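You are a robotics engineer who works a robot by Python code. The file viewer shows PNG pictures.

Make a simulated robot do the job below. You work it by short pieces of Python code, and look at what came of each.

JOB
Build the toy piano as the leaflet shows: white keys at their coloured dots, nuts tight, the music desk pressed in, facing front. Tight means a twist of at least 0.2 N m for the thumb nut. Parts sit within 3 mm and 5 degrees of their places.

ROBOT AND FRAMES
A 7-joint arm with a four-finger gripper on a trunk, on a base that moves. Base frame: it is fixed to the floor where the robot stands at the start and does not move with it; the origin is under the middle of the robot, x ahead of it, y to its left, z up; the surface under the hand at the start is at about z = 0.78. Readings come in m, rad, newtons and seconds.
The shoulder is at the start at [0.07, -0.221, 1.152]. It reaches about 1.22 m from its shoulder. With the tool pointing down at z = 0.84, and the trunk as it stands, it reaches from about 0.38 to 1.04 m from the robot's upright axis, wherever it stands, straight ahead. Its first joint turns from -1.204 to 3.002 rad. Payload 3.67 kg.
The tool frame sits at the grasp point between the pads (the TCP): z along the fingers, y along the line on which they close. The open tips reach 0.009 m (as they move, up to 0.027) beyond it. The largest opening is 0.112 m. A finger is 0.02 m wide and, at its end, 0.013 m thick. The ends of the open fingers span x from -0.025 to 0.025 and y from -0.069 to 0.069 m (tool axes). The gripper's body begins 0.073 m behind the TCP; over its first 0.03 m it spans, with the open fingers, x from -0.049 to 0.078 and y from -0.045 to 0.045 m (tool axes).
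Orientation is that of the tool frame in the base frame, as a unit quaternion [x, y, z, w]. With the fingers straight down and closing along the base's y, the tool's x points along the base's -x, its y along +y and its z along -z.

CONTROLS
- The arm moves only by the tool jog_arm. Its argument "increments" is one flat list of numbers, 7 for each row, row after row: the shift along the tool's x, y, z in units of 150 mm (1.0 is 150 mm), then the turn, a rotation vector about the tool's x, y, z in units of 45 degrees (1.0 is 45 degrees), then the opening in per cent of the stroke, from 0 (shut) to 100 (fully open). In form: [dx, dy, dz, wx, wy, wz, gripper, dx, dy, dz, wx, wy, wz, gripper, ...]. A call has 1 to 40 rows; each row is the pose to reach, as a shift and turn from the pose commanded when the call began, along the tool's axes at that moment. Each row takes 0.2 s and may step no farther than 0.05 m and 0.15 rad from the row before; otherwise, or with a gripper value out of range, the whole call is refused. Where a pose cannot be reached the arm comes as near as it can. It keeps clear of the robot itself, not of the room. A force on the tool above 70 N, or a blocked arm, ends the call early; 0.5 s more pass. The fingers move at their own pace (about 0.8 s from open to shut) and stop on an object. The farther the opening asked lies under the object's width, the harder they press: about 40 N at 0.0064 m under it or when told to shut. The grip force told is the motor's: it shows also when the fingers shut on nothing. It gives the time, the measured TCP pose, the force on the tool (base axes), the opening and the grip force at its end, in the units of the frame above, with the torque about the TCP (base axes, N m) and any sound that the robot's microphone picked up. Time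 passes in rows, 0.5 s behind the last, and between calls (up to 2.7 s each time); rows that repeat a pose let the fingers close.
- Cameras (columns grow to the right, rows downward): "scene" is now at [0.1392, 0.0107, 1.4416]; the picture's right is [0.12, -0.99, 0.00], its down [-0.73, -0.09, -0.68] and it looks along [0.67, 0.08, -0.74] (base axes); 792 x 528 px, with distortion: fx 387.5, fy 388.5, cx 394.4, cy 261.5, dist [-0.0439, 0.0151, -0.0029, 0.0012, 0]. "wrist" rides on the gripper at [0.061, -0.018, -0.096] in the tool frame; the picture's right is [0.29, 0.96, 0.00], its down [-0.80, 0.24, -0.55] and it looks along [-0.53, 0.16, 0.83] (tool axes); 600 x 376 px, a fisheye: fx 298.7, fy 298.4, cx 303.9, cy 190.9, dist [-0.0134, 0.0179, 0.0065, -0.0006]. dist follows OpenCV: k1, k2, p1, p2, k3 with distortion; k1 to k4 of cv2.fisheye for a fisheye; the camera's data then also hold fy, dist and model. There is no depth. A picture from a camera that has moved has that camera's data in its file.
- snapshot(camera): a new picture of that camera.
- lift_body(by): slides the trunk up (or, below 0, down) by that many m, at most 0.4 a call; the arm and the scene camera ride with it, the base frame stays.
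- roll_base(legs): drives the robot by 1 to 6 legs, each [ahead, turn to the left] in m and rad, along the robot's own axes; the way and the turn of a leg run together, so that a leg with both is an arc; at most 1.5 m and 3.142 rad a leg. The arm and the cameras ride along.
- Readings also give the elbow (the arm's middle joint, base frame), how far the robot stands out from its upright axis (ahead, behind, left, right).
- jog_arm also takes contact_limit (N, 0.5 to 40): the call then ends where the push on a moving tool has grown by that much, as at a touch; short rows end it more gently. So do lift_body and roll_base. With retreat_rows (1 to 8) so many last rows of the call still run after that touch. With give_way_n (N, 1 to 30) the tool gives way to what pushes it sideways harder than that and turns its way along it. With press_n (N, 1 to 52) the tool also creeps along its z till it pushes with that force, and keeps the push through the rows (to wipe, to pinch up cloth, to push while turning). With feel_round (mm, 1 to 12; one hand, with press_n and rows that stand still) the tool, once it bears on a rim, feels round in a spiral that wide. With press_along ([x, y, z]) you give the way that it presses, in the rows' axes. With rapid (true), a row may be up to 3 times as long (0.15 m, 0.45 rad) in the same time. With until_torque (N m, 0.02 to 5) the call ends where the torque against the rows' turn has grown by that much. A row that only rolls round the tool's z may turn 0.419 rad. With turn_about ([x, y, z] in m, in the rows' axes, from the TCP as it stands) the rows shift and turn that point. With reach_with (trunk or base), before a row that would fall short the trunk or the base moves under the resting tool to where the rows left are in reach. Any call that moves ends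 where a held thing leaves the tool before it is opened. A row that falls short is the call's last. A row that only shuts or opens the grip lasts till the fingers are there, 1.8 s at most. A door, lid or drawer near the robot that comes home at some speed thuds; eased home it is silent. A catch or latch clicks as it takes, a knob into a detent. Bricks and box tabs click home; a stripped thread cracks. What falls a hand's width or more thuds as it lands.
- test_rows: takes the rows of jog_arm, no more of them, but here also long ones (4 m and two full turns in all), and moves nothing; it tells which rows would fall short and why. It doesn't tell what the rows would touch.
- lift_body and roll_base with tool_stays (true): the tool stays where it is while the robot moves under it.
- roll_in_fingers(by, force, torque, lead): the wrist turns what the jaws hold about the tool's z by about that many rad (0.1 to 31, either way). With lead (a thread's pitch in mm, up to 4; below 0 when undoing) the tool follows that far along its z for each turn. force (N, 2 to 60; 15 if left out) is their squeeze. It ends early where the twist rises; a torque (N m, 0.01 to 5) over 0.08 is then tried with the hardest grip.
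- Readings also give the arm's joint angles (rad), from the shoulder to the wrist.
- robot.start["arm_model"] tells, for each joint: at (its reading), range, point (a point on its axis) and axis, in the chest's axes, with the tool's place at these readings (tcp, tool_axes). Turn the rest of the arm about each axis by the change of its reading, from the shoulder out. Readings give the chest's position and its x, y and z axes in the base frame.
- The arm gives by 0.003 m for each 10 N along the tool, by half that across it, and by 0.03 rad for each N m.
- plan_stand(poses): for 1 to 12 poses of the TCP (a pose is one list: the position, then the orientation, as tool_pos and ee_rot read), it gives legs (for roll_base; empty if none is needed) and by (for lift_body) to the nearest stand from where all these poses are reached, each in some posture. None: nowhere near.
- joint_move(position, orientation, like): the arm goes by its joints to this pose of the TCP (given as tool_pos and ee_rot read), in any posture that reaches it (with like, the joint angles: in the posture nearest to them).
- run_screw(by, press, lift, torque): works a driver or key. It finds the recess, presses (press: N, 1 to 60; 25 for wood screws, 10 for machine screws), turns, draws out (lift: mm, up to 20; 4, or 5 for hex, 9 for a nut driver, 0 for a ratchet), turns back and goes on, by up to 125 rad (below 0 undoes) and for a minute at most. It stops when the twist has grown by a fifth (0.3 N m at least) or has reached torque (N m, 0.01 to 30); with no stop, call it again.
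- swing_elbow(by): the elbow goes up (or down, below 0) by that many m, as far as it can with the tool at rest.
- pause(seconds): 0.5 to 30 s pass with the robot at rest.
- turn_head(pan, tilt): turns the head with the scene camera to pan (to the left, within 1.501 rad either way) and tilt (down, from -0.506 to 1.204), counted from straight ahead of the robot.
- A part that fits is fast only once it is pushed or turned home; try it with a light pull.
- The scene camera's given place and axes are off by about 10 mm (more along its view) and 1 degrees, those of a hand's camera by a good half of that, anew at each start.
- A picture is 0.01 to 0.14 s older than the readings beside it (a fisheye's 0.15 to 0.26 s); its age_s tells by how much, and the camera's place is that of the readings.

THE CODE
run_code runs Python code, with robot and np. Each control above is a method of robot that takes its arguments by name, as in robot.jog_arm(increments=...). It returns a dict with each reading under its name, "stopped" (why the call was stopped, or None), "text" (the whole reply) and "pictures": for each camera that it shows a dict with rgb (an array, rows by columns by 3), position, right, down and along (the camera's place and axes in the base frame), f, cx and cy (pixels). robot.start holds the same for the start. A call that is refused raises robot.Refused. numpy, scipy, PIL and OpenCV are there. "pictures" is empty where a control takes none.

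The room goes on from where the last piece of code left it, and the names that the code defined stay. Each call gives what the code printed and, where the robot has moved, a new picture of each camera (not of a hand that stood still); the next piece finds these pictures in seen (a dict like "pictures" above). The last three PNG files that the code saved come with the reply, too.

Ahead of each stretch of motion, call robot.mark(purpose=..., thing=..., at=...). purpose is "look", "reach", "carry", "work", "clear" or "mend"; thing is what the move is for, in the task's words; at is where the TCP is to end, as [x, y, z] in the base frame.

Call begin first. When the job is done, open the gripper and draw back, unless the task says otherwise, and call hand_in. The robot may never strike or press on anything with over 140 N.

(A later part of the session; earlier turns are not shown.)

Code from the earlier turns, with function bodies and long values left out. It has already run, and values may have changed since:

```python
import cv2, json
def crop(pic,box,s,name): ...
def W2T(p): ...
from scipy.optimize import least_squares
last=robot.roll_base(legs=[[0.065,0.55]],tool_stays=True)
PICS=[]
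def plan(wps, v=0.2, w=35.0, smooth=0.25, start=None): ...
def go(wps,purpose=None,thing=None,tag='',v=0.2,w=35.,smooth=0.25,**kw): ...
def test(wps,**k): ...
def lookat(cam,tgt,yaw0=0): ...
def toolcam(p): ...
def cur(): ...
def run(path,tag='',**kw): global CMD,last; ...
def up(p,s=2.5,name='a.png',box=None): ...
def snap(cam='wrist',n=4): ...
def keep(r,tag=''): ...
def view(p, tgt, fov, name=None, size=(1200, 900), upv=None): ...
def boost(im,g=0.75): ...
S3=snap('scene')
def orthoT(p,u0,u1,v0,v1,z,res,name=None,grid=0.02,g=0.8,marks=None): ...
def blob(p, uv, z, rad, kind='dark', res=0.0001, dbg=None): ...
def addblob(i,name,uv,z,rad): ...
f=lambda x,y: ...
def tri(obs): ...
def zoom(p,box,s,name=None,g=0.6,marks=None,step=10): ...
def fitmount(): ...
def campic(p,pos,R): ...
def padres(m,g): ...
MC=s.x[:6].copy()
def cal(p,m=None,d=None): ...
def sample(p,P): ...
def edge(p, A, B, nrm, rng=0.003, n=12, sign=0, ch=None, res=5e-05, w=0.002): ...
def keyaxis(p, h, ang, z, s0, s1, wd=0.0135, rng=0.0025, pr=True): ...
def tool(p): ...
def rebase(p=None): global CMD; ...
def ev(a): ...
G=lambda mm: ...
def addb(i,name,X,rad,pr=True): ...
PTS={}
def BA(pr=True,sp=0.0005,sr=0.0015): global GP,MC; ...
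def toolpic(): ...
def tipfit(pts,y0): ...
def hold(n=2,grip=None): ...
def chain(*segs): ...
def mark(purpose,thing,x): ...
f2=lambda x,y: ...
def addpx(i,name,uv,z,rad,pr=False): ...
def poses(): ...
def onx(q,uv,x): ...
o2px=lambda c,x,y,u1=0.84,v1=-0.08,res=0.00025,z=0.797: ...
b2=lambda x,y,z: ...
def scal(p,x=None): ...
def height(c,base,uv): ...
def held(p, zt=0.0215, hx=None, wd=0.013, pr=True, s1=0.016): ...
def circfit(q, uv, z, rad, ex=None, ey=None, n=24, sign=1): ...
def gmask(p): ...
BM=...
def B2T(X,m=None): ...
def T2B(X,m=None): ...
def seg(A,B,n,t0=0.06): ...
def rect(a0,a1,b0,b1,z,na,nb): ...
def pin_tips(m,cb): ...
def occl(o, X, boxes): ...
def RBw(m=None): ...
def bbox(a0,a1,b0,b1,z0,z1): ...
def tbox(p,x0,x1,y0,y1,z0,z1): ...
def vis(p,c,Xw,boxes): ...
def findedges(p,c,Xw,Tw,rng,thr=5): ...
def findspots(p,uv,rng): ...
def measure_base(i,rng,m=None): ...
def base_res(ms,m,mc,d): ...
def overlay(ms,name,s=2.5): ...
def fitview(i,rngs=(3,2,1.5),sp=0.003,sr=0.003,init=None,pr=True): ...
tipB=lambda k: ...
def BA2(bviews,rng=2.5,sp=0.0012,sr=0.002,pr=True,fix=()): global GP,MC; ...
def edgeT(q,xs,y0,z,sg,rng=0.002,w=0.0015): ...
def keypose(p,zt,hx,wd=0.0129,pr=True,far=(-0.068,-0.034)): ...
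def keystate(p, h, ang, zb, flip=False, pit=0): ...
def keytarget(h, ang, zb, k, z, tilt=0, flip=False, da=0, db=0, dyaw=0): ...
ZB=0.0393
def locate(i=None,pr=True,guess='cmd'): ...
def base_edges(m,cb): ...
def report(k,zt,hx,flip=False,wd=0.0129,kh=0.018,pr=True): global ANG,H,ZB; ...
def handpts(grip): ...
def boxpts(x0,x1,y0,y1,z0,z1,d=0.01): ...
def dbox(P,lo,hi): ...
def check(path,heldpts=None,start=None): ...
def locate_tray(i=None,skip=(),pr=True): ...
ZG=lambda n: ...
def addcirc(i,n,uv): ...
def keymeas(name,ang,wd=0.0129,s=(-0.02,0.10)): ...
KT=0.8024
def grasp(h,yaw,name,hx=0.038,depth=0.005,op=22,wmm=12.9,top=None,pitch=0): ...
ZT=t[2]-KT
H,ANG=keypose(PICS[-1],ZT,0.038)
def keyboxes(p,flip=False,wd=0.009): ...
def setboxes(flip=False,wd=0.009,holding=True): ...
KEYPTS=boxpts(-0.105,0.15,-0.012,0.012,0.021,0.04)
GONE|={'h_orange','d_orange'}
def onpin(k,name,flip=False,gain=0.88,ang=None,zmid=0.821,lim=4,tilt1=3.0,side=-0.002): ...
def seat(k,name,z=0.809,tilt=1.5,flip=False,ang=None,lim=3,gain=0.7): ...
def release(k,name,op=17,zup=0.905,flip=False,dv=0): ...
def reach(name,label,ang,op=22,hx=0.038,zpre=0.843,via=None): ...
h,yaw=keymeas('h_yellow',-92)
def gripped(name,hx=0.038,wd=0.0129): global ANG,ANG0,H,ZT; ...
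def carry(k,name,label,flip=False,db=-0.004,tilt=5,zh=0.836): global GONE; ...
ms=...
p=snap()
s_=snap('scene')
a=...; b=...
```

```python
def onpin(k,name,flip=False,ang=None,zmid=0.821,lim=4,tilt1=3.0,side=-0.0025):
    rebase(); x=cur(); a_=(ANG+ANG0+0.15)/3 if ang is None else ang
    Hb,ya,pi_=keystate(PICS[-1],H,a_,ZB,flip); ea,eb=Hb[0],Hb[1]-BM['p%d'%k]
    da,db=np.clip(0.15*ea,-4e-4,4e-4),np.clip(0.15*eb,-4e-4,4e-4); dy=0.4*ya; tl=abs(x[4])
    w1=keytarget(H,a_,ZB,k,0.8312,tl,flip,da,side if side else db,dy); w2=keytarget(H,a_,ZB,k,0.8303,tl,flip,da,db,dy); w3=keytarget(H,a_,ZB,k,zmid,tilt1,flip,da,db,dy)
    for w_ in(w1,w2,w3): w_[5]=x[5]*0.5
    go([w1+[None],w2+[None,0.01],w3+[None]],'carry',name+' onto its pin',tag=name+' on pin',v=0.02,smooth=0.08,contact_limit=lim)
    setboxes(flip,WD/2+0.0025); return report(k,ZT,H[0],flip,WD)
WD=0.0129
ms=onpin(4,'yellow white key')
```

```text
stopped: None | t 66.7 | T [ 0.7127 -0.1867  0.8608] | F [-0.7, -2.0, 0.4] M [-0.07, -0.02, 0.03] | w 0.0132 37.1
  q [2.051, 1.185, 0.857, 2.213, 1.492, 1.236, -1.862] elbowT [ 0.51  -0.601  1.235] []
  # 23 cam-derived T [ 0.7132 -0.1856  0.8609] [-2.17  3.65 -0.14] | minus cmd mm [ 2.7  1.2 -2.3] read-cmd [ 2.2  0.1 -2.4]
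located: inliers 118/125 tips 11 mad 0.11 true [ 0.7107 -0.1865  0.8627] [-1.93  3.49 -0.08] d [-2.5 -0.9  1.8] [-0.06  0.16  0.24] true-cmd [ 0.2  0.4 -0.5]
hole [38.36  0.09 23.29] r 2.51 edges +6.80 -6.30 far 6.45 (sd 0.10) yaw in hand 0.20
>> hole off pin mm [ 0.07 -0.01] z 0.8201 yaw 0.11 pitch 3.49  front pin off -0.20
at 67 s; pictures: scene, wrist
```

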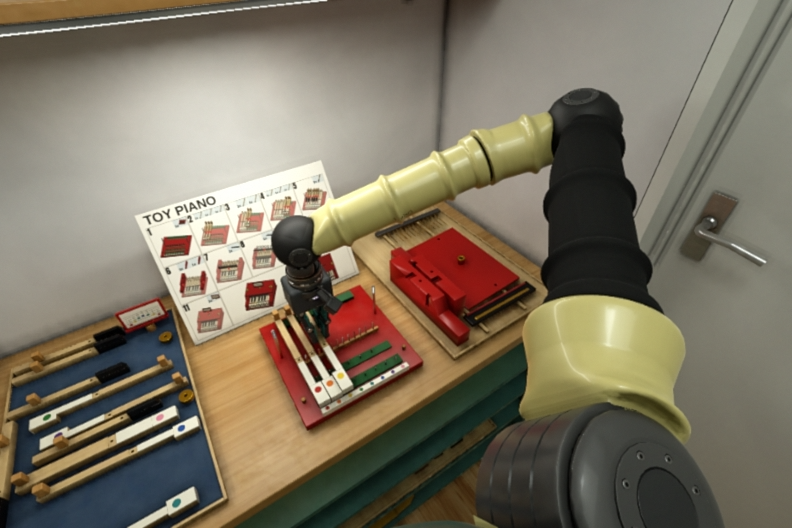

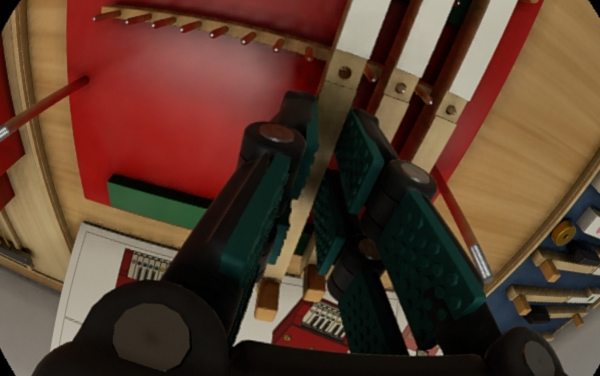

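```python
def seat(k,name,z=0.809,tilt=1.5,flip=False,ang=None,lim=3,db=-0.0003):
    rebase(); x=cur(); a_=(ANG+ANG0+0.15)/3 if ang is None else ang
    Hb,ya,pi_=keystate(PICS[-1],H,a_,ZB,flip); ea,eb=Hb[0],Hb[1]-BM['p%d'%k]
    w=keytarget(H,a_,ZB,k,z,tilt,flip,0.3*ea+0.0001,db+0.2*(eb-db),0.5*ya); w[5]=x[5]
    w0=list(x[:6]+(np.array(w)-x[:6])*[0.4,1,0.25,1,0.25,1])
    go([w0+[None],w+[None]],'carry',name+' down onto its front pin',tag=name+' seat',v=0.025,smooth=0.08,contact_limit=lim)
    setboxes(flip,WD/2+0.0025); return report(k,ZT,H[0],flip,WD)
ms=seat(4,'yellow white key',z=0.8085)
zoom(PICS[-1],(280,0,480,160),5,'a.png',0.6); crop(snap('scene'),(250,280,370,430),6,'b.png')
```

```text
stopped: stopped in row 2: the force on the tool changed by as much as was asked; the commanded pose now lies on the row's line, as far along as the tool got | t 67.6 | T [ 0.7132 -0.187   0.8605] | F [0.0, -0.6, -0.3] M [-0.02, 0.03, 0.04] | w 0.0132 37.5
  q [2.051, 1.185, 0.857, 2.208, 1.503, 1.236, -1.866] elbowT [ 0.51  -0.601  1.235] []
time_s: 67.6
tool_pos: [0.7369, 0.0233, 0.8605]
ee_rot: [-0.124, 0.992, 0.005, 0.026]
force: [0.0, -0.6, -0.3]
moment: [-0.02, 0.03, 0.04]
gripper_width: 0.0132
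gripper_force: 37.5
joint angles: [2.051, 1.185, 0.857, 2.208, 1.503, 1.236, -1.866]
elbow: [0.6595, -0.4318, 1.2346]
joints allow a turn about the tool's z of: [4.887, -1.047]
trunk travel left (down, up): [-0.6, 0.24]
robot x, y, heading: [0.0612, 0.018, 0.54]
stands out: [0.629, 0.28, 0.3, 0.786]
chest position: [0.0633, 0.0174, 1.1518]
chest axes: [[0.856, 0.517, -0.0003], [-0.517, 0.856, 0.0007], [0.0006, -0.0005, 1.0]]
head pan, tilt: [-0.852, 0.7]
stopped in row 2: the force on the tool changed by as much as was asked; the commanded pose now lies on the row's line, as far along as the tool got
  # 24 cam-derived T [ 0.7128 -0.1856  0.8608] [-2.38  3.17 -0.19] | minus cmd mm [0. 0. 0.] read-cmd [ 0.4 -1.4 -0.3]
located: inliers 120/125 tips 12 mad 0.11 true [ 0.7111 -0.1867  0.8601] [-2.19  3.09 -0.15] d [-1.7 -1.1 -0.7] [-0.03  0.08  0.19] true-cmd [-1.7 -1.1 -0.7]
hole [38.35  0.08 23.29] r 2.50 edges +6.80 -6.30 far 6.40 (sd 0.08) yaw in hand 0.23
>> hole off pin mm [ 0.22 -0.01] z 0.8178 yaw -0.18 pitch 3.09  front pin off 0.28
at 68 s; pictures: scene, wrist, a.png, b.png
```

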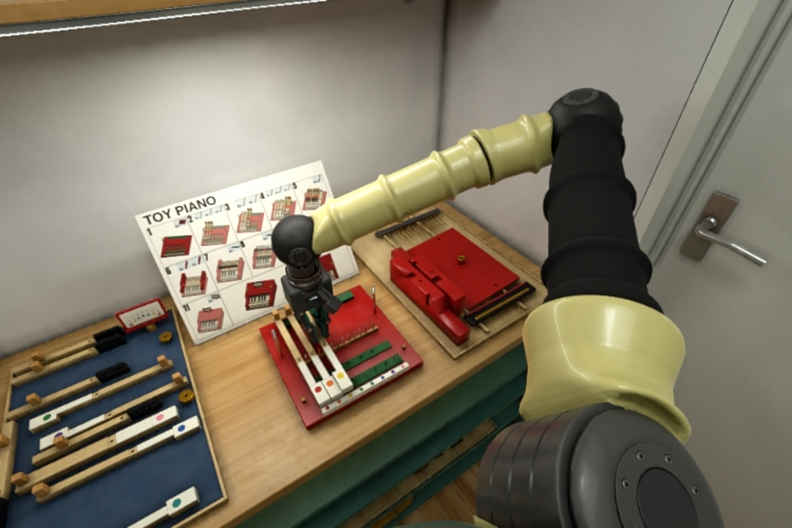

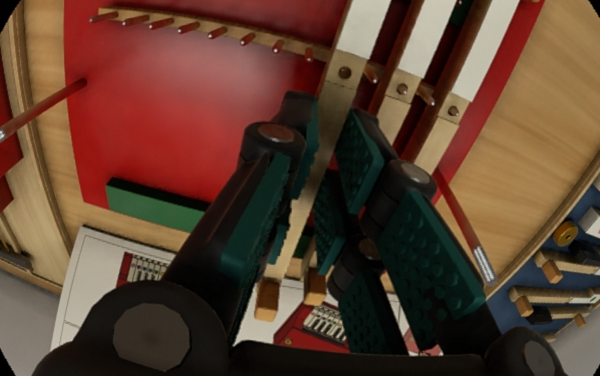

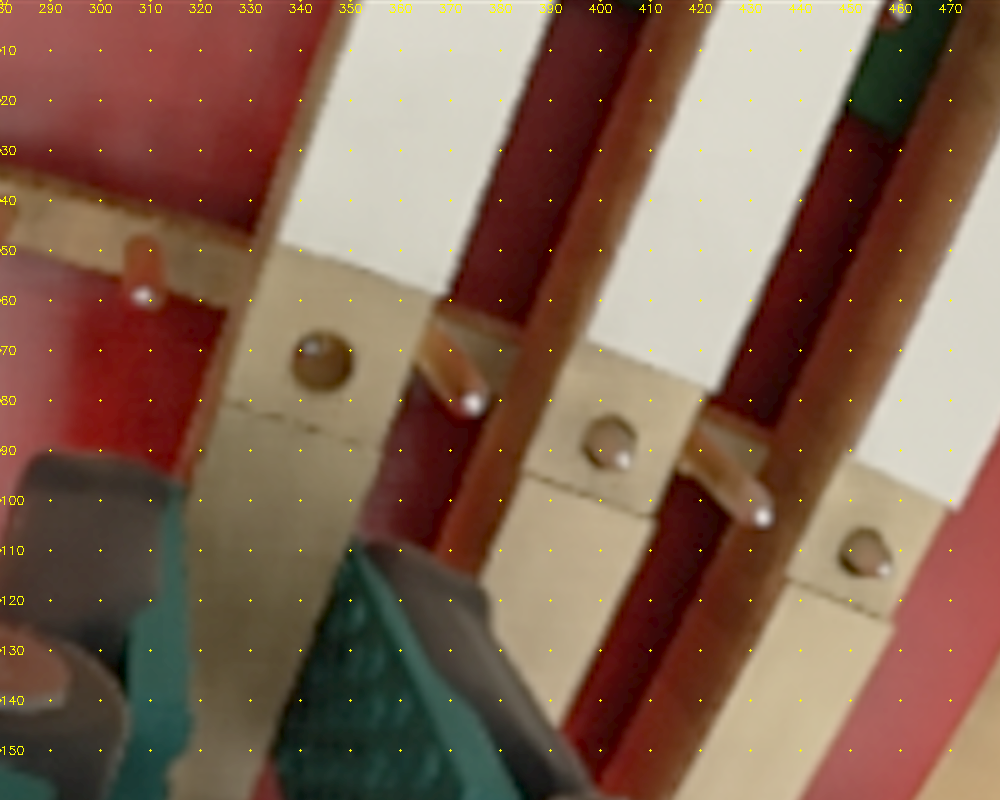

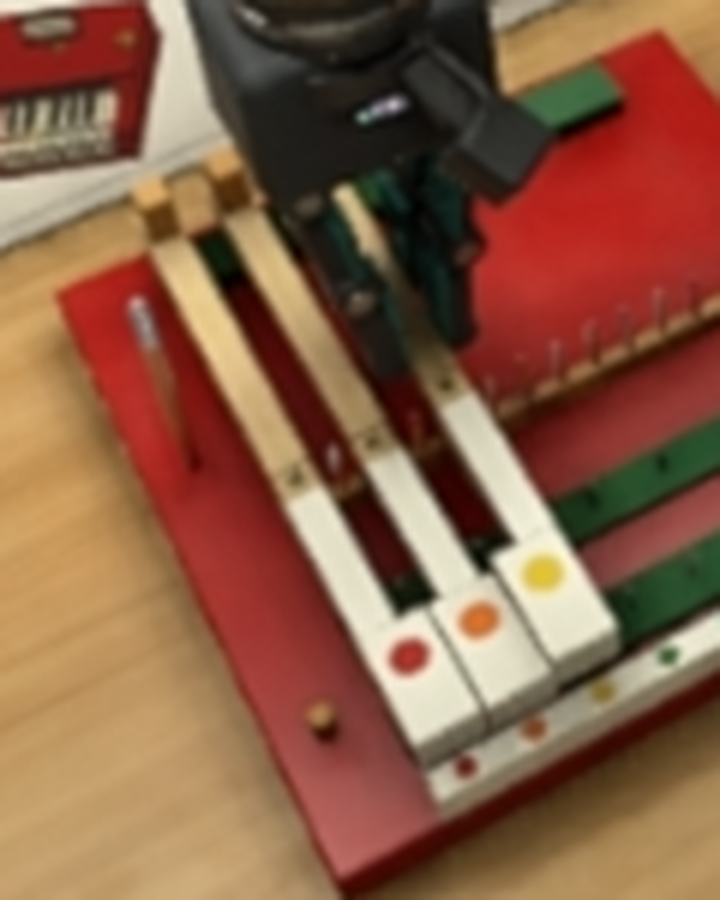

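```python
ms=seat(4,'yellow white key',z=0.8085,lim=6,db=-0.0005)
zoom(PICS[-1],(280,0,480,160),5,'a.png',0.6); crop(snap('scene'),(250,280,370,430),6,'b.png')
```

```text
stopped: None | t 68.6 | T [ 0.7153 -0.1862  0.8495] | F [-0.7, -1.5, 0.4] M [-0.03, -0.01, 0.03] | w 0.0132 37.4
  q [2.033, 1.168, 0.85, 2.183, 1.531, 1.227, -1.89] elbowT [ 0.516 -0.594  1.231] []
  # 25 cam-derived T [ 0.7158 -0.1846  0.8495] [-2.04  1.17 -0.04] | minus cmd mm [ 3.6  2.4 -0.3] read-cmd [ 3.1  0.8 -0.3]
located: inliers 111/116 tips 11 mad 0.10 true [ 0.7125 -0.1868  0.8504] [-2.1   1.8  -0.24] d [-3.3 -2.2  0.9] [ 0.18 -0.64 -0.05] true-cmd [0.3 0.1 0.6]
hole [38.38  0.1  23.29] r 2.52 edges +6.75 -6.30 far 6.40 (sd 0.03) yaw in hand 0.20
>> hole off pin mm [ 0.66 -0.09] z 0.8089 yaw -0.06 pitch 1.80  front pin off 0.01
at 69 s; pictures: scene, wrist, a.png, b.png
```

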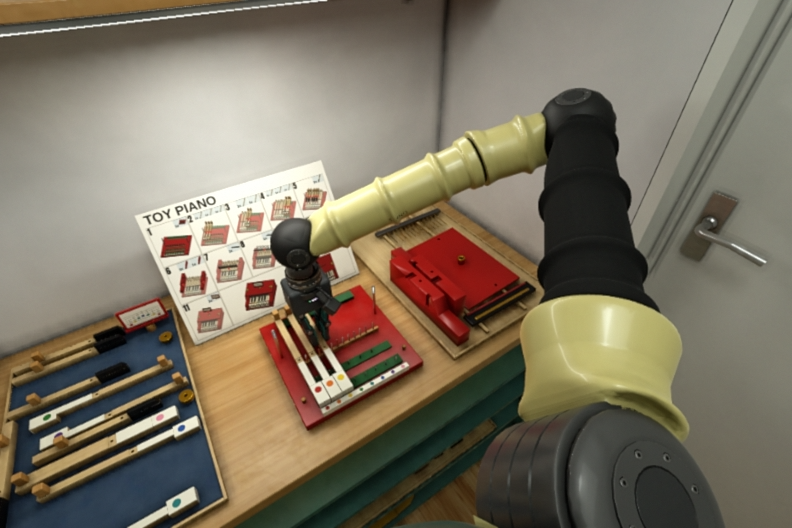

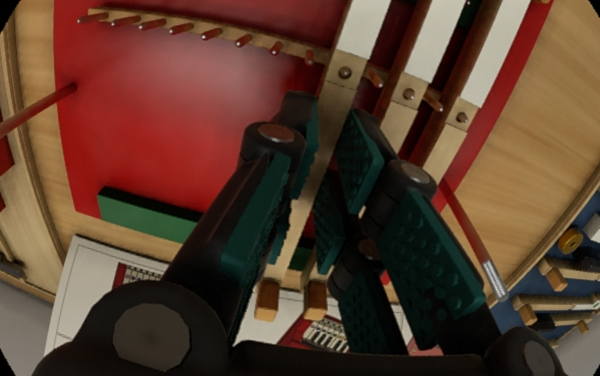

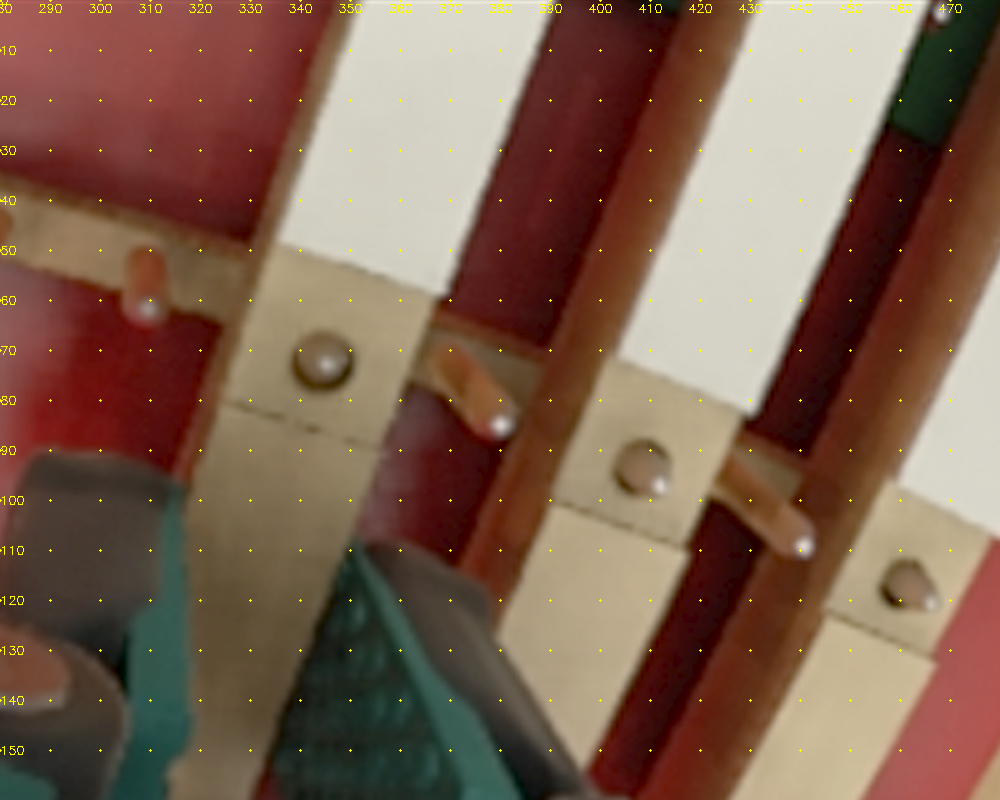

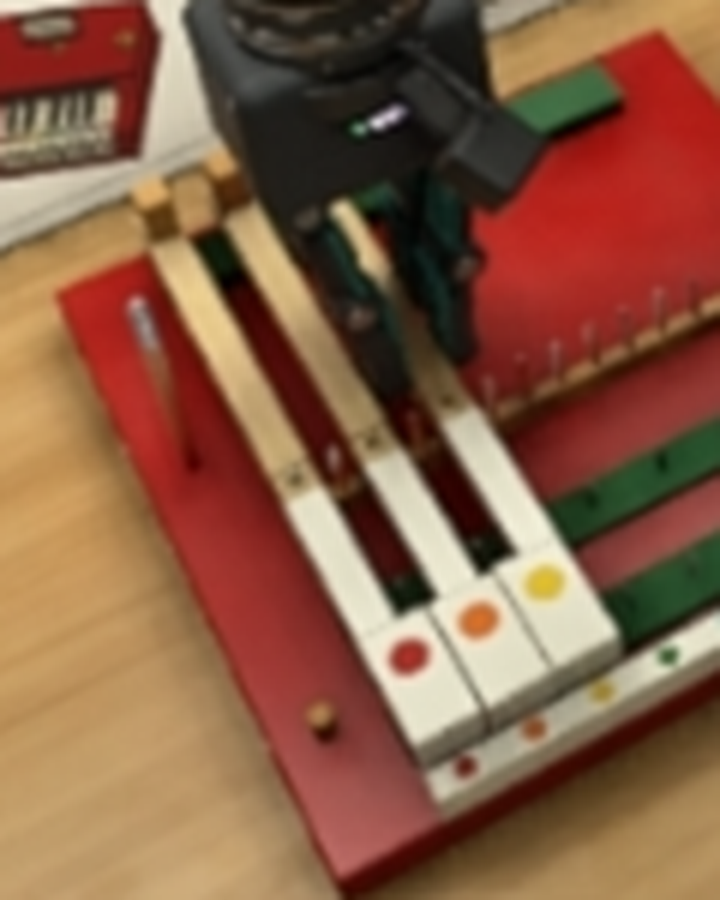

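```python
release(4,'yellow white key')
reach('h_green','green white key',-91.5)
h,yaw=keymeas('h_green',-91.5,0.0124)
```

```text
stopped: None | t 70.1 | T [ 0.714  -0.1855  0.9049] | F [-0.5, -0.2, -0.1] M [0.03, 0.01, 0.01] | w 0.0173 0.1
  q [2.119, 1.189, 0.878, 2.199, 1.607, 1.302, -1.906] elbowT [ 0.501 -0.606  1.246] []
  # 26 cam-derived T [ 0.7141 -0.1855  0.903 ] [-2.35  1.24 -0.33] | minus cmd mm [ 1.6  1.3 -2. ] read-cmd [ 1.5  1.3 -0.1]
located: inliers 124/130 tips 13 mad 0.11 true [ 0.7128 -0.1863  0.9034] [-2.32  1.31 -0.32] d [-1.4 -0.8  0.4] [-0.01 -0.06  0.04] true-cmd [ 0.3  0.6 -1.6]
rows 16 clearance mm: {'hand-rodL': (20, 2.6)}
stopped: None | t 73.8 | T [0.8492 0.1945 0.8432] | F [-0.1, -0.1, 1.0] M [-0.05, 0.0, -0.01] | w 0.0219 0.0
  q [1.843, 0.337, 0.986, 1.525, 1.881, 1.114, -0.255] elbowT [ 0.695 -0.211  1.268] []
  # 27 cam-derived T [0.8479 0.1951 0.8437] [-91.18   0.27   0.07] | minus cmd mm [-0.1  1.2  0.7] read-cmd [1.2 0.6 0.2]
tray: {'d_pink': 0.1, 'h_b1': 1.4, 'h_blue': 0.3, 'h_pink': 0.2, 'h_purple': 0.2, 'd_blue': 0.1, 'h_b2': 0.0, 'h_b3': 0.2, 'h_b4': 0.5} true [0.8487 0.1948 0.843 ] [-91.29   0.27   0.08] d [ 0.8 -0.3 -0.6] true-cmd [0.7 0.9 0. ]
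h_green hole [0.8488 0.2318 0.8011] r 2.53 moved [-0.2 -0.1  0. ] half width 6.34 res 0.02 tool yaw wanted -91.95
at 74 s; pictures: scene, wrist, a.png, b.png
```

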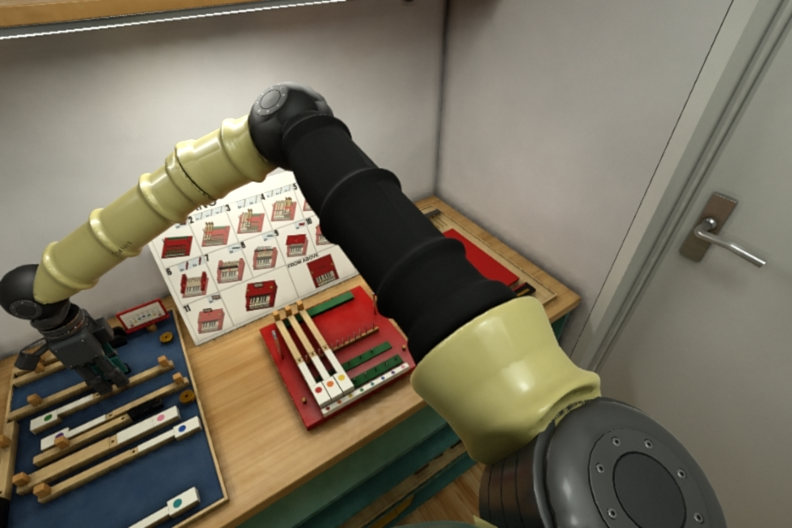

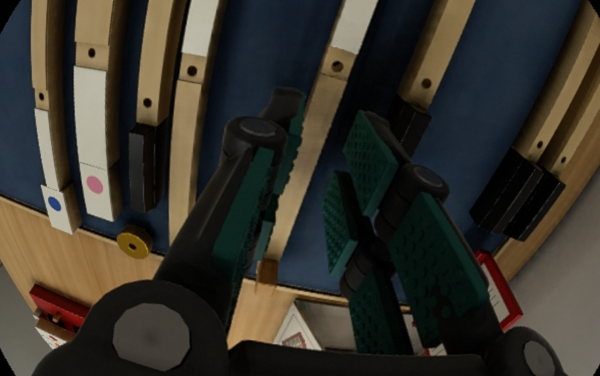

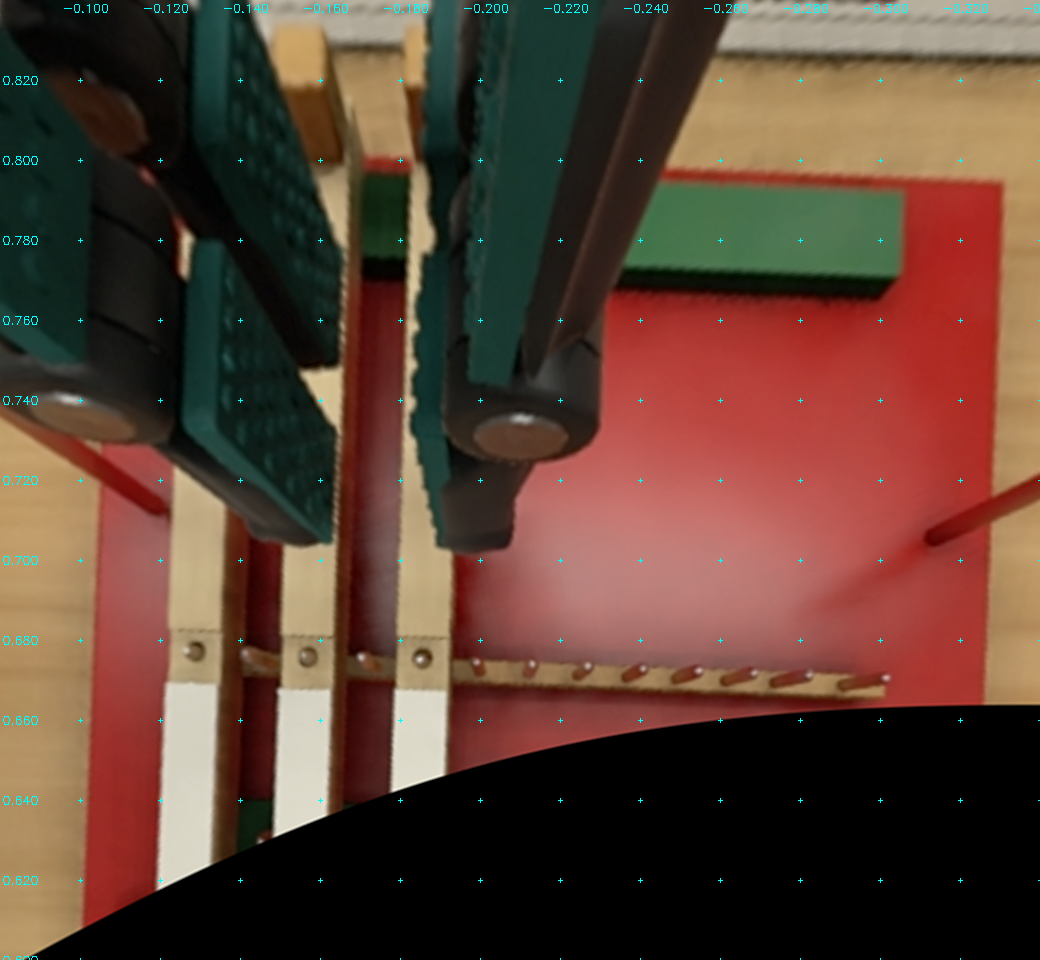

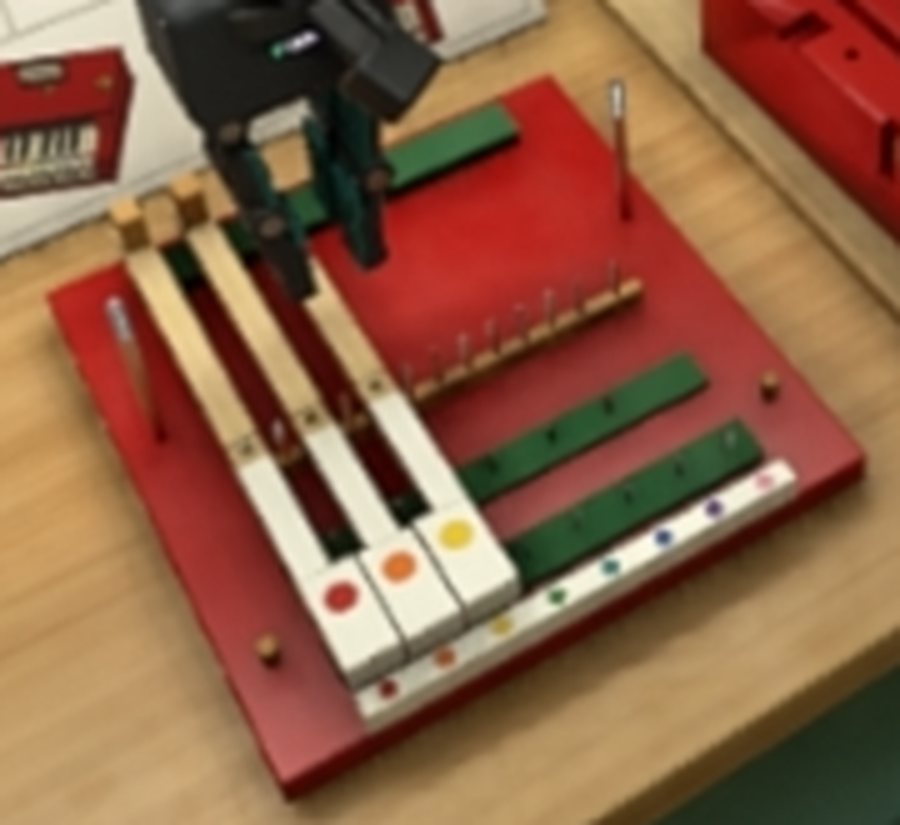

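```python
WD=0.0124
grasp(h,yaw,'green white key',depth=0.0045,wmm=12.4)
if gripped('h_green',wd=WD):
    carry(5,'h_green','green white key',db=-0.005); ms=report(5,ZT,H[0],wd=WD)
```

```text
stopped: None | t 76.0 | T [0.8481 0.1936 0.8251] | F [0.0, -0.3, 2.3] M [0.02, 0.03, 0.07] | w 0.0124 31.2
  q [1.826, 0.337, 0.976, 1.529, 1.864, 1.086, -0.234] elbowT [ 0.697 -0.215  1.26 ] ['mean force: [-0.22, 0.47, 1.42]']
  # 28 cam-derived T [0.8489 0.1946 0.8242] [-92.06  -0.11  -0.15] | minus cmd mm [ 1.4  0.7 -0.9] read-cmd [ 0.6 -0.3 -0. ]
tray: {'d_pink': 0.1, 'h_b1': 1.6, 'h_blue': 0.3, 'h_pink': 0.3, 'h_purple': 0.1, 'd_blue': 0.2, 'h_b2': 0.1, 'h_b3': 0.2, 'h_b4': 0.4} true [0.8483 0.1938 0.8255] [-92.11  -0.12  -0.15] d [-0.6 -0.8  1.2] true-cmd [ 0.8 -0.1  0.4]
zt 0.0231 depth 4.1
hole [38.01  0.04 24.06] r 2.50 edges +6.35 -6.15 far 6.25 (sd 0.02) yaw in hand 0.06
rows 20 clearance mm: {'hand-rodL': (27, 14.2), 'held-leaflet': (40, 0.0), 'held-rodL': (14, 14.2)}
stopped: None | t 81.0 | T [ 0.7076 -0.206   0.8797] | F [0.4, -0.1, -1.1] M [-0.03, 0.01, -0.04] | w 0.0124 31.3
  q [2.093, 1.248, 0.857, 2.239, 1.482, 1.278, -1.888] elbowT [ 0.481 -0.624  1.228] []
  # 29 cam-derived T [ 0.7088 -0.2064  0.8799] [-2.29  4.8   0.02] | minus cmd mm [ 0.5 -1.  -0.4] read-cmd [-0.7 -0.5 -0.5]
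located: inliers 108/125 tips 10 mad 0.19 true [ 0.7063 -0.2082  0.8789] [-2.23  4.71  0.01] d [-2.4 -1.8 -1. ] [0.02 0.08 0.06] true-cmd [-2.  -2.8 -1.3]
hole [37.98  0.09 24.06] r 2.49 edges +6.45 -5.95 far 6.10 (sd 0.31) yaw in hand 0.20
>> hole off pin mm [-2.05 -7.79] z 0.8349 yaw -0.19 pitch 4.71  front pin off -7.48
at 81 s; pictures: scene, wrist
```

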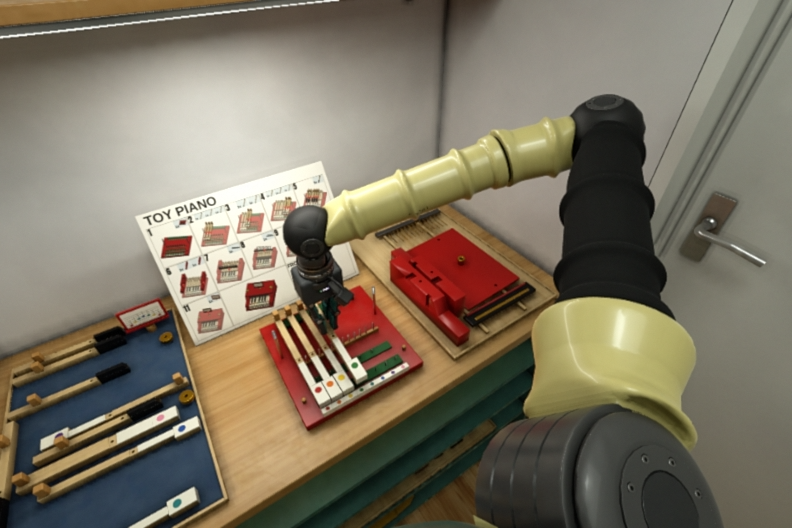

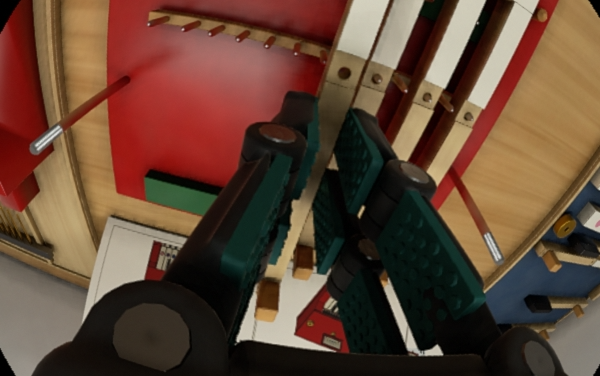

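```python
def refit_model(views,rng=1.5,sp=0.003,sr=0.003,fix=('ab','bk1','da','zd','ou','ov','yaw','z1','p0','p12')):
    MS=[measure_base(i,rng) for i in views]; bk=[k for k in BM if k not in fix]; b0=np.array([BM[k] for k in bk]); nb=len(bk)
    x0=np.r_[b0,np.concatenate([PICS[i]['d'] for i in views])]
    def fun(x):
        m=dict(BM); m.update(zip(bk,x[:nb])); D=x[nb:].reshape(-1,6)
        return np.r_[np.concatenate([base_res(ms,m,MC,d) for ms,d in zip(MS,D)])/0.3,(x[:nb]-b0)/0.001,(D[:,:3]/sp).ravel(),(D[:,3:]/sr).ravel()]
    s=least_squares(fun,x0,x_scale=1e-3,loss='soft_l1',max_nfev=10); BM.update(zip(bk,s.x[:nb]))
    for i,d,ms in zip(views,s.x[nb:].reshape(-1,6),MS): PICS[i]['d']=d.copy(); print(i,(W2T(d[:3])*1e3).round(1),np.degrees(W2T(d[3:])).round(2),'mad %.2f'%np.median(np.abs(base_res(ms,BM,MC,d))))
    print({k:round(float(v)*1e3,1) for k,v in BM.items()}); return MS
MS=refit_model([2,9,13,16,19,22,25,26,29]); overlay(MS[-1],'a.png',2.5)
ms=report(5,ZT,H[0],wd=WD)
```

```text
2 [ 0.1  0.2 -0. ] [0.06 0.03 0.07] mad 0.11
9 [-2.3 -0.4  0.5] [-0.02  0.    0.06] mad 0.10
13 [-1.3 -0.1 -1. ] [ 0.06 -0.21  0.11] mad 0.09
16 [-1.8 -2.7 -0.3] [0.04 0.01 0.02] mad 0.08
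19 [-1.5  1.3 -2.1] [ 0.07 -0.1  -0.03] mad 0.08
22 [-1.8 -3.   2.9] [0.14 0.22 0.13] mad 0.08
25 [-3.3 -2.3  0.9] [ 0.2  -0.69 -0.1 ] mad 0.08
26 [-1.5 -0.8  0.5] [ 0.   -0.13  0.03] mad 0.09
29 [-2.7 -1.8 -0.9] [ 0.04 -0.02  0.07] mad 0.08
{'ou': 673.6, 'ov': -216.3, 'yaw': -39.1, 'z0': 793.6, 'z1': 805.6, 'z2': 805.8, 'z3': 799.2, 'z4': 807.6, 'zp': 827.8, 'hb': 132.2, 'af': -124.1, 'ab': 146.0, 'hr': 2.9, 'br': 96.0, 'bk0': 114.2, 'bk1': 134.0, 'bf': 95.9, 'fb0': -59.2, 'fb1': -38.9, 'fw0': -103.1, 'fw1': -81.0, 'ds0': -124.6, 'ds1': -113.9, 'rp': 1.5, 'ra': 45.9, 'rb': 114.8, 'rr': 2.9, 'da': -75.0, 'zd': 808.0, 'p0': 88.7, 'p1': 74.3, 'p2': 60.0, 'p3': 45.6, 'p4': 31.2, 'p5': 17.2, 'p6': 3.4, 'p7': -10.3, 'p8': -24.0, 'p9': -37.7, 'p10': -51.4, 'p11': -65.1, 'p12': -83.9}
located: inliers 122/125 tips 10 mad 0.10 true [ 0.7061 -0.2083  0.879 ] [-2.23  4.81 -0.01] d [-2.7 -1.8 -0.9] [ 0.04 -0.01  0.07] true-cmd [-2.2 -2.8 -1.2]
hole [37.98  0.09 24.06] r 2.49 edges +6.45 -5.95 far 6.10 (sd 0.31) yaw in hand 0.20
>> hole off pin mm [-2.19 -7.82] z 0.8349 yaw -0.19 pitch 4.81  front pin off -7.52
at 81 s; pictures: a.png
```

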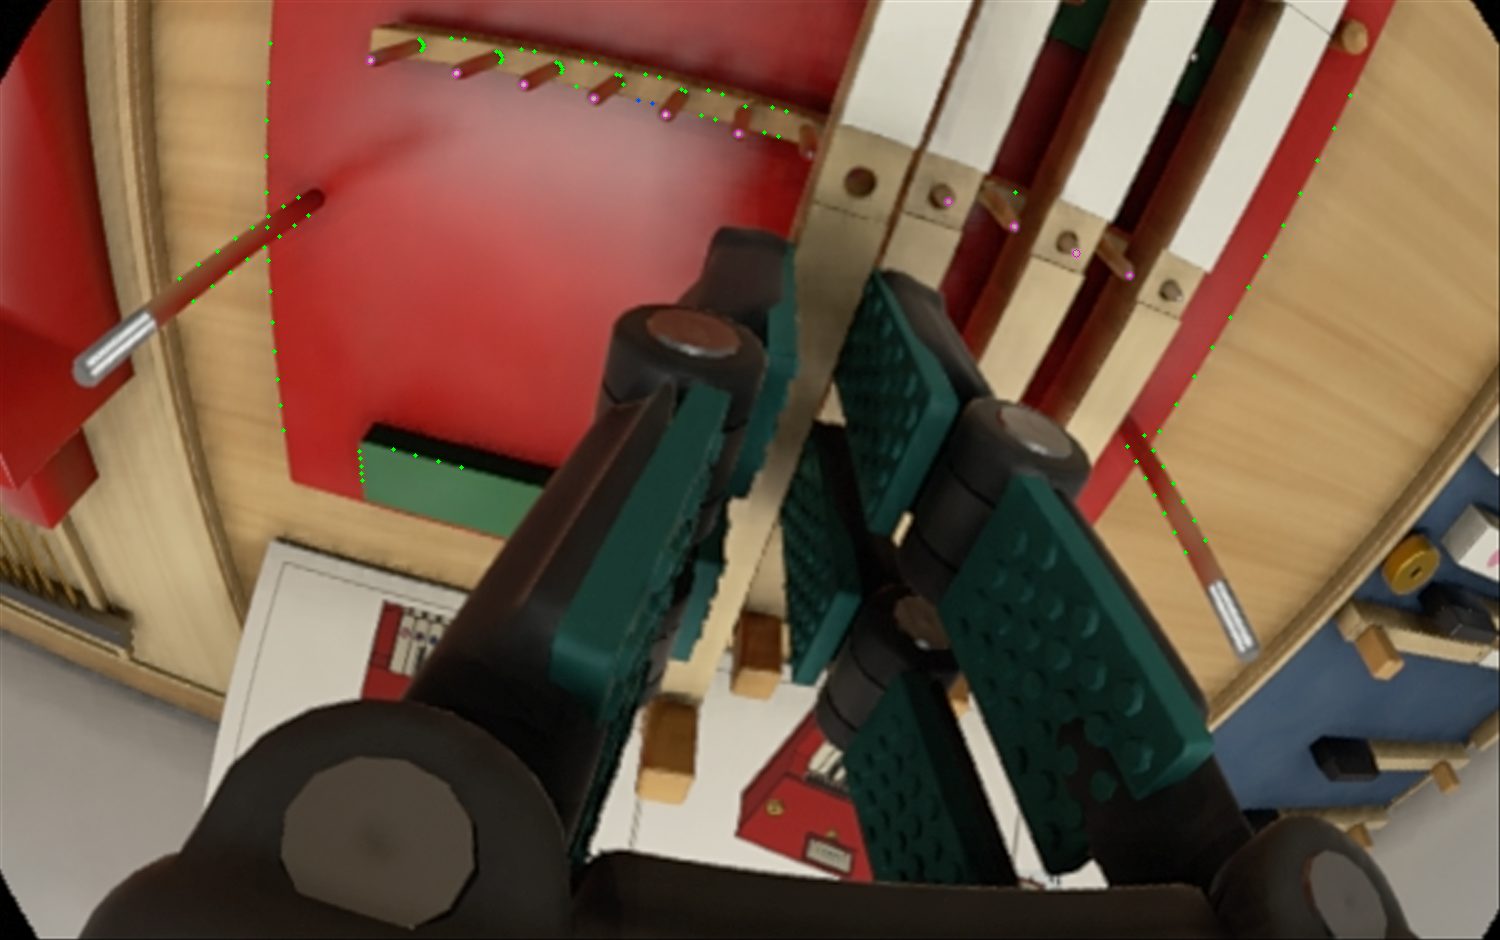

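```python
def onpin(k,name,flip=False,ang=None,zmid=0.821,lim=5,tilt1=3.0,side=-0.0025,b0=-0.0002,dyw=0):
    rebase(); x=cur(); a_=(ANG+ANG0+0.15)/3 if ang is None else ang
    Hb,ya,pi_=keystate(PICS[-1],H,a_,ZB,flip); ea,eb=Hb[0],Hb[1]-BM['p%d'%k]
    da,db=np.clip(0.15*ea,-4e-4,4e-4),b0+np.clip(0.15*eb,-4e-4,4e-4); dy=0.4*ya+dyw; tl=abs(x[4])
    w1=keytarget(H,a_,ZB,k,0.8312,tl,flip,da,side if side else db,dy); w2=keytarget(H,a_,ZB,k,0.8303,tl,flip,da,db,dy); w3=keytarget(H,a_,ZB,k,zmid,tilt1,flip,da,db,dy)
    for w_ in(w1,w2,w3): w_[5]=x[5]*0.5
    go([w1+[None],w2+[None,0.01],w3+[None]],'carry',name+' onto its pin',tag=name+' on pin',v=0.02,smooth=0.08,contact_limit=lim)
    setboxes(flip,WD/2+0.0025); return report(k,ZT,H[0],flip,WD)
ms=onpin(5,'green white key'); zoom(PICS[-1],(240,0,480,330),3,'a.png',0.6); crop(snap('scene'),(250,280,400,430),6,'b.png')
```

```text
stopped: None | t 82.7 | T [ 0.7116 -0.1993  0.8666] | F [0.5, -1.1, -0.3] M [-0.05, -0.02, 0.06] | w 0.0124 31.0
  q [2.065, 1.213, 0.85, 2.213, 1.499, 1.253, -1.89] elbowT [ 0.501 -0.613  1.23 ] []
  # 30 cam-derived T [ 0.7122 -0.1991  0.8649] [-2.13  3.18  0.2 ] | minus cmd mm [2.5 2.  0.9] read-cmd [2.  1.8 2.6]
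located: inliers 117/122 tips 11 mad 0.09 true [ 0.7101 -0.2002  0.8645] [-2.04  3.03  0.22] d [-2.  -1.1 -0.4] [-0.01  0.15  0.09] true-cmd [0.5 0.9 0.5]
hole [37.99  0.09 24.06] r 2.50 edges +6.28 -6.00 far 6.10 (sd 0.09) yaw in hand 0.10
>> hole off pin mm [0.14 0.1 ] z 0.8214 yaw 0.10 pitch 3.03  front pin off -0.06
at 83 s; pictures: scene, wrist, a.png, b.png
```

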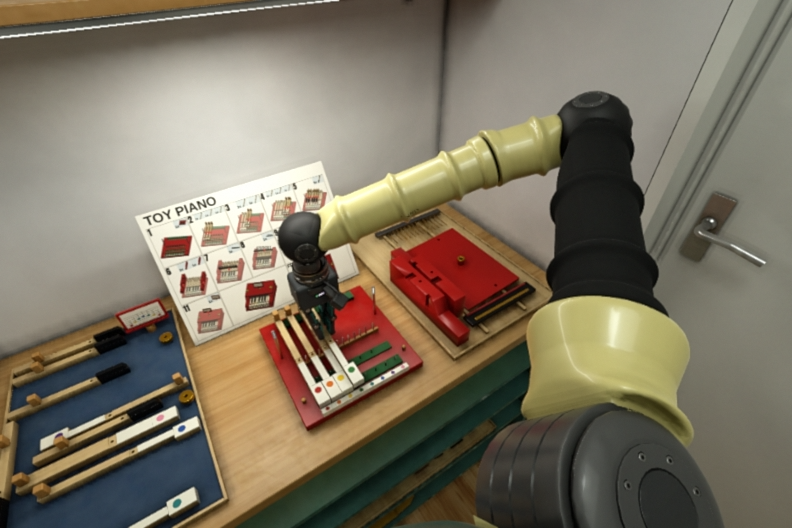

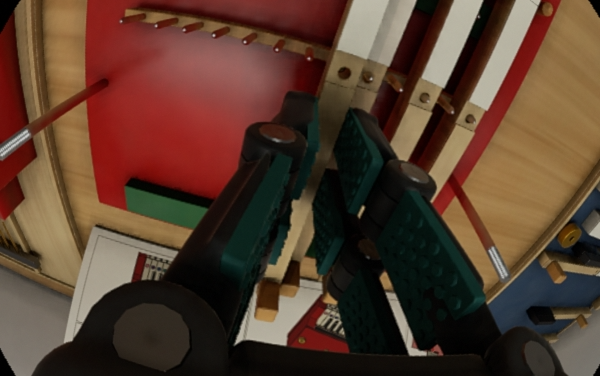

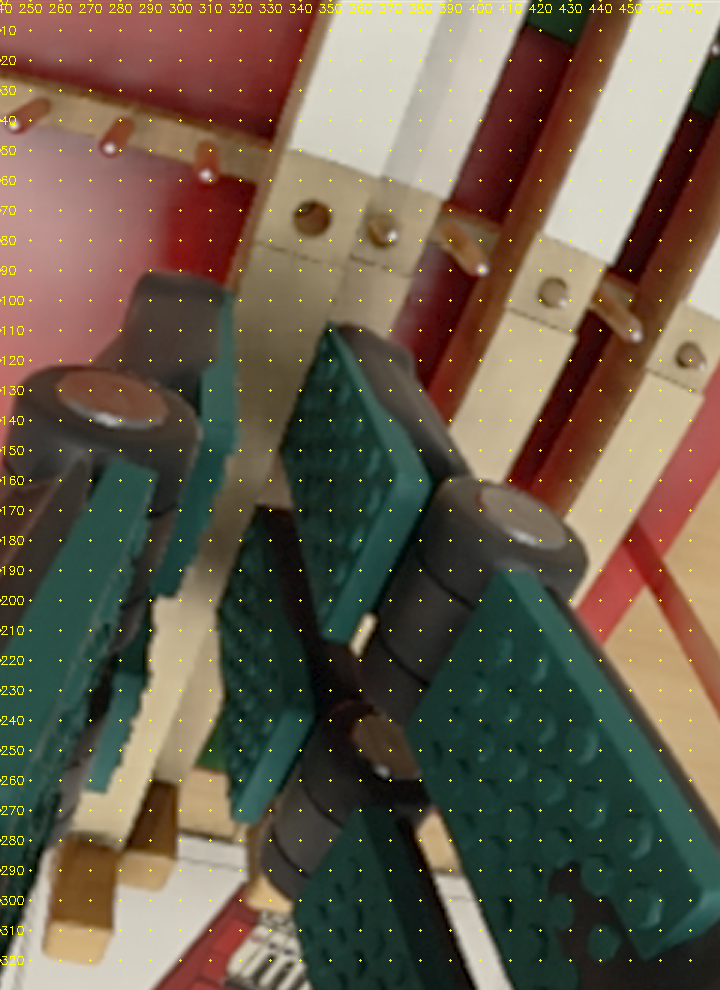

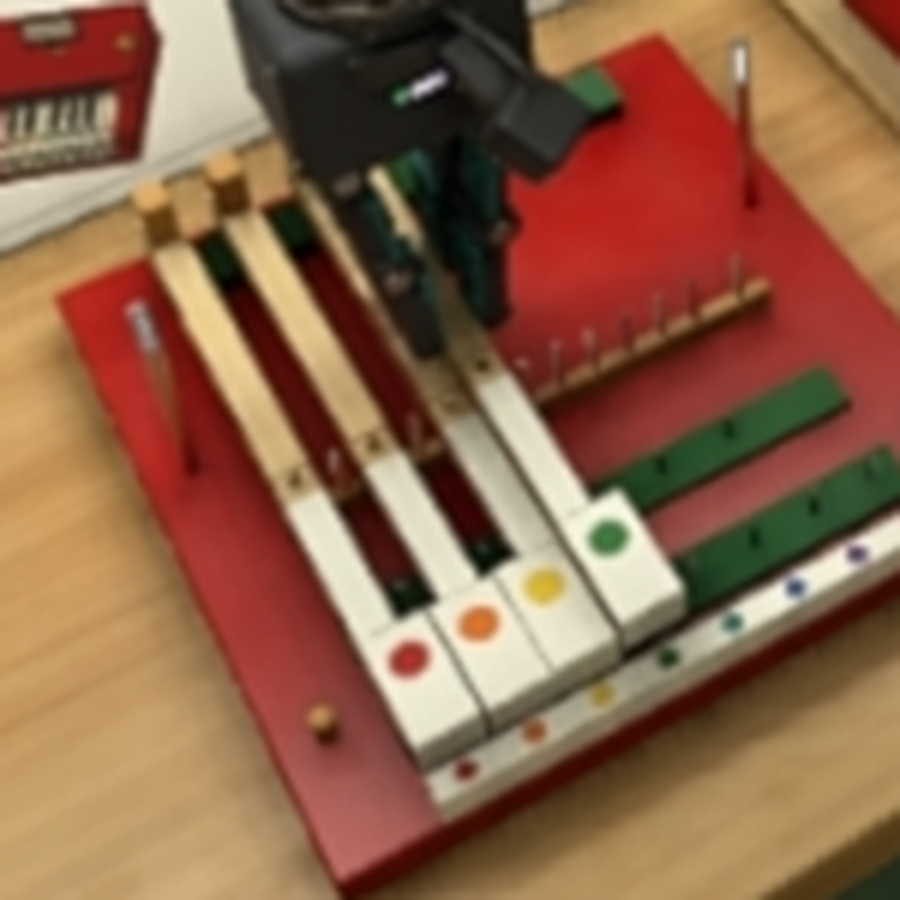

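```python
ms=seat(5,'green white key',z=0.8112,tilt=2.3,lim=6,db=-0.0003)
crop(snap('scene'),(250,280,400,430),5,'b.png')
```

```text
stopped: None | t 83.8 | T [ 0.7118 -0.1996  0.8539] | F [-0.1, -0.4, -0.4] M [0.01, 0.01, 0.03] | w 0.0124 31.3
  q [2.051, 1.21, 0.841, 2.204, 1.496, 1.234, -1.895] elbowT [ 0.499 -0.609  1.23 ] []
  # 31 cam-derived T [ 0.7119 -0.1991  0.8542] [-2.25  2.81 -0.26] | minus cmd mm [1.3 1.6 0.5] read-cmd [1.2 1.1 0.2]
located: inliers 122/127 tips 12 mad 0.10 true [ 0.7112 -0.2006  0.8543] [-2.13  2.66 -0.15] d [-0.7 -1.5  0.1] [-0.1   0.16  0.11] true-cmd [0.5 0.2 0.6]
hole [38.01  0.07 24.06] r 2.51 edges +6.25 -5.95 far 6.05 (sd 0.09) yaw in hand 0.12
>> hole off pin mm [0.92 0.09] z 0.8116 yaw -0.00 pitch 2.66  front pin off 0.09
at 84 s; pictures: scene, wrist, b.png
```

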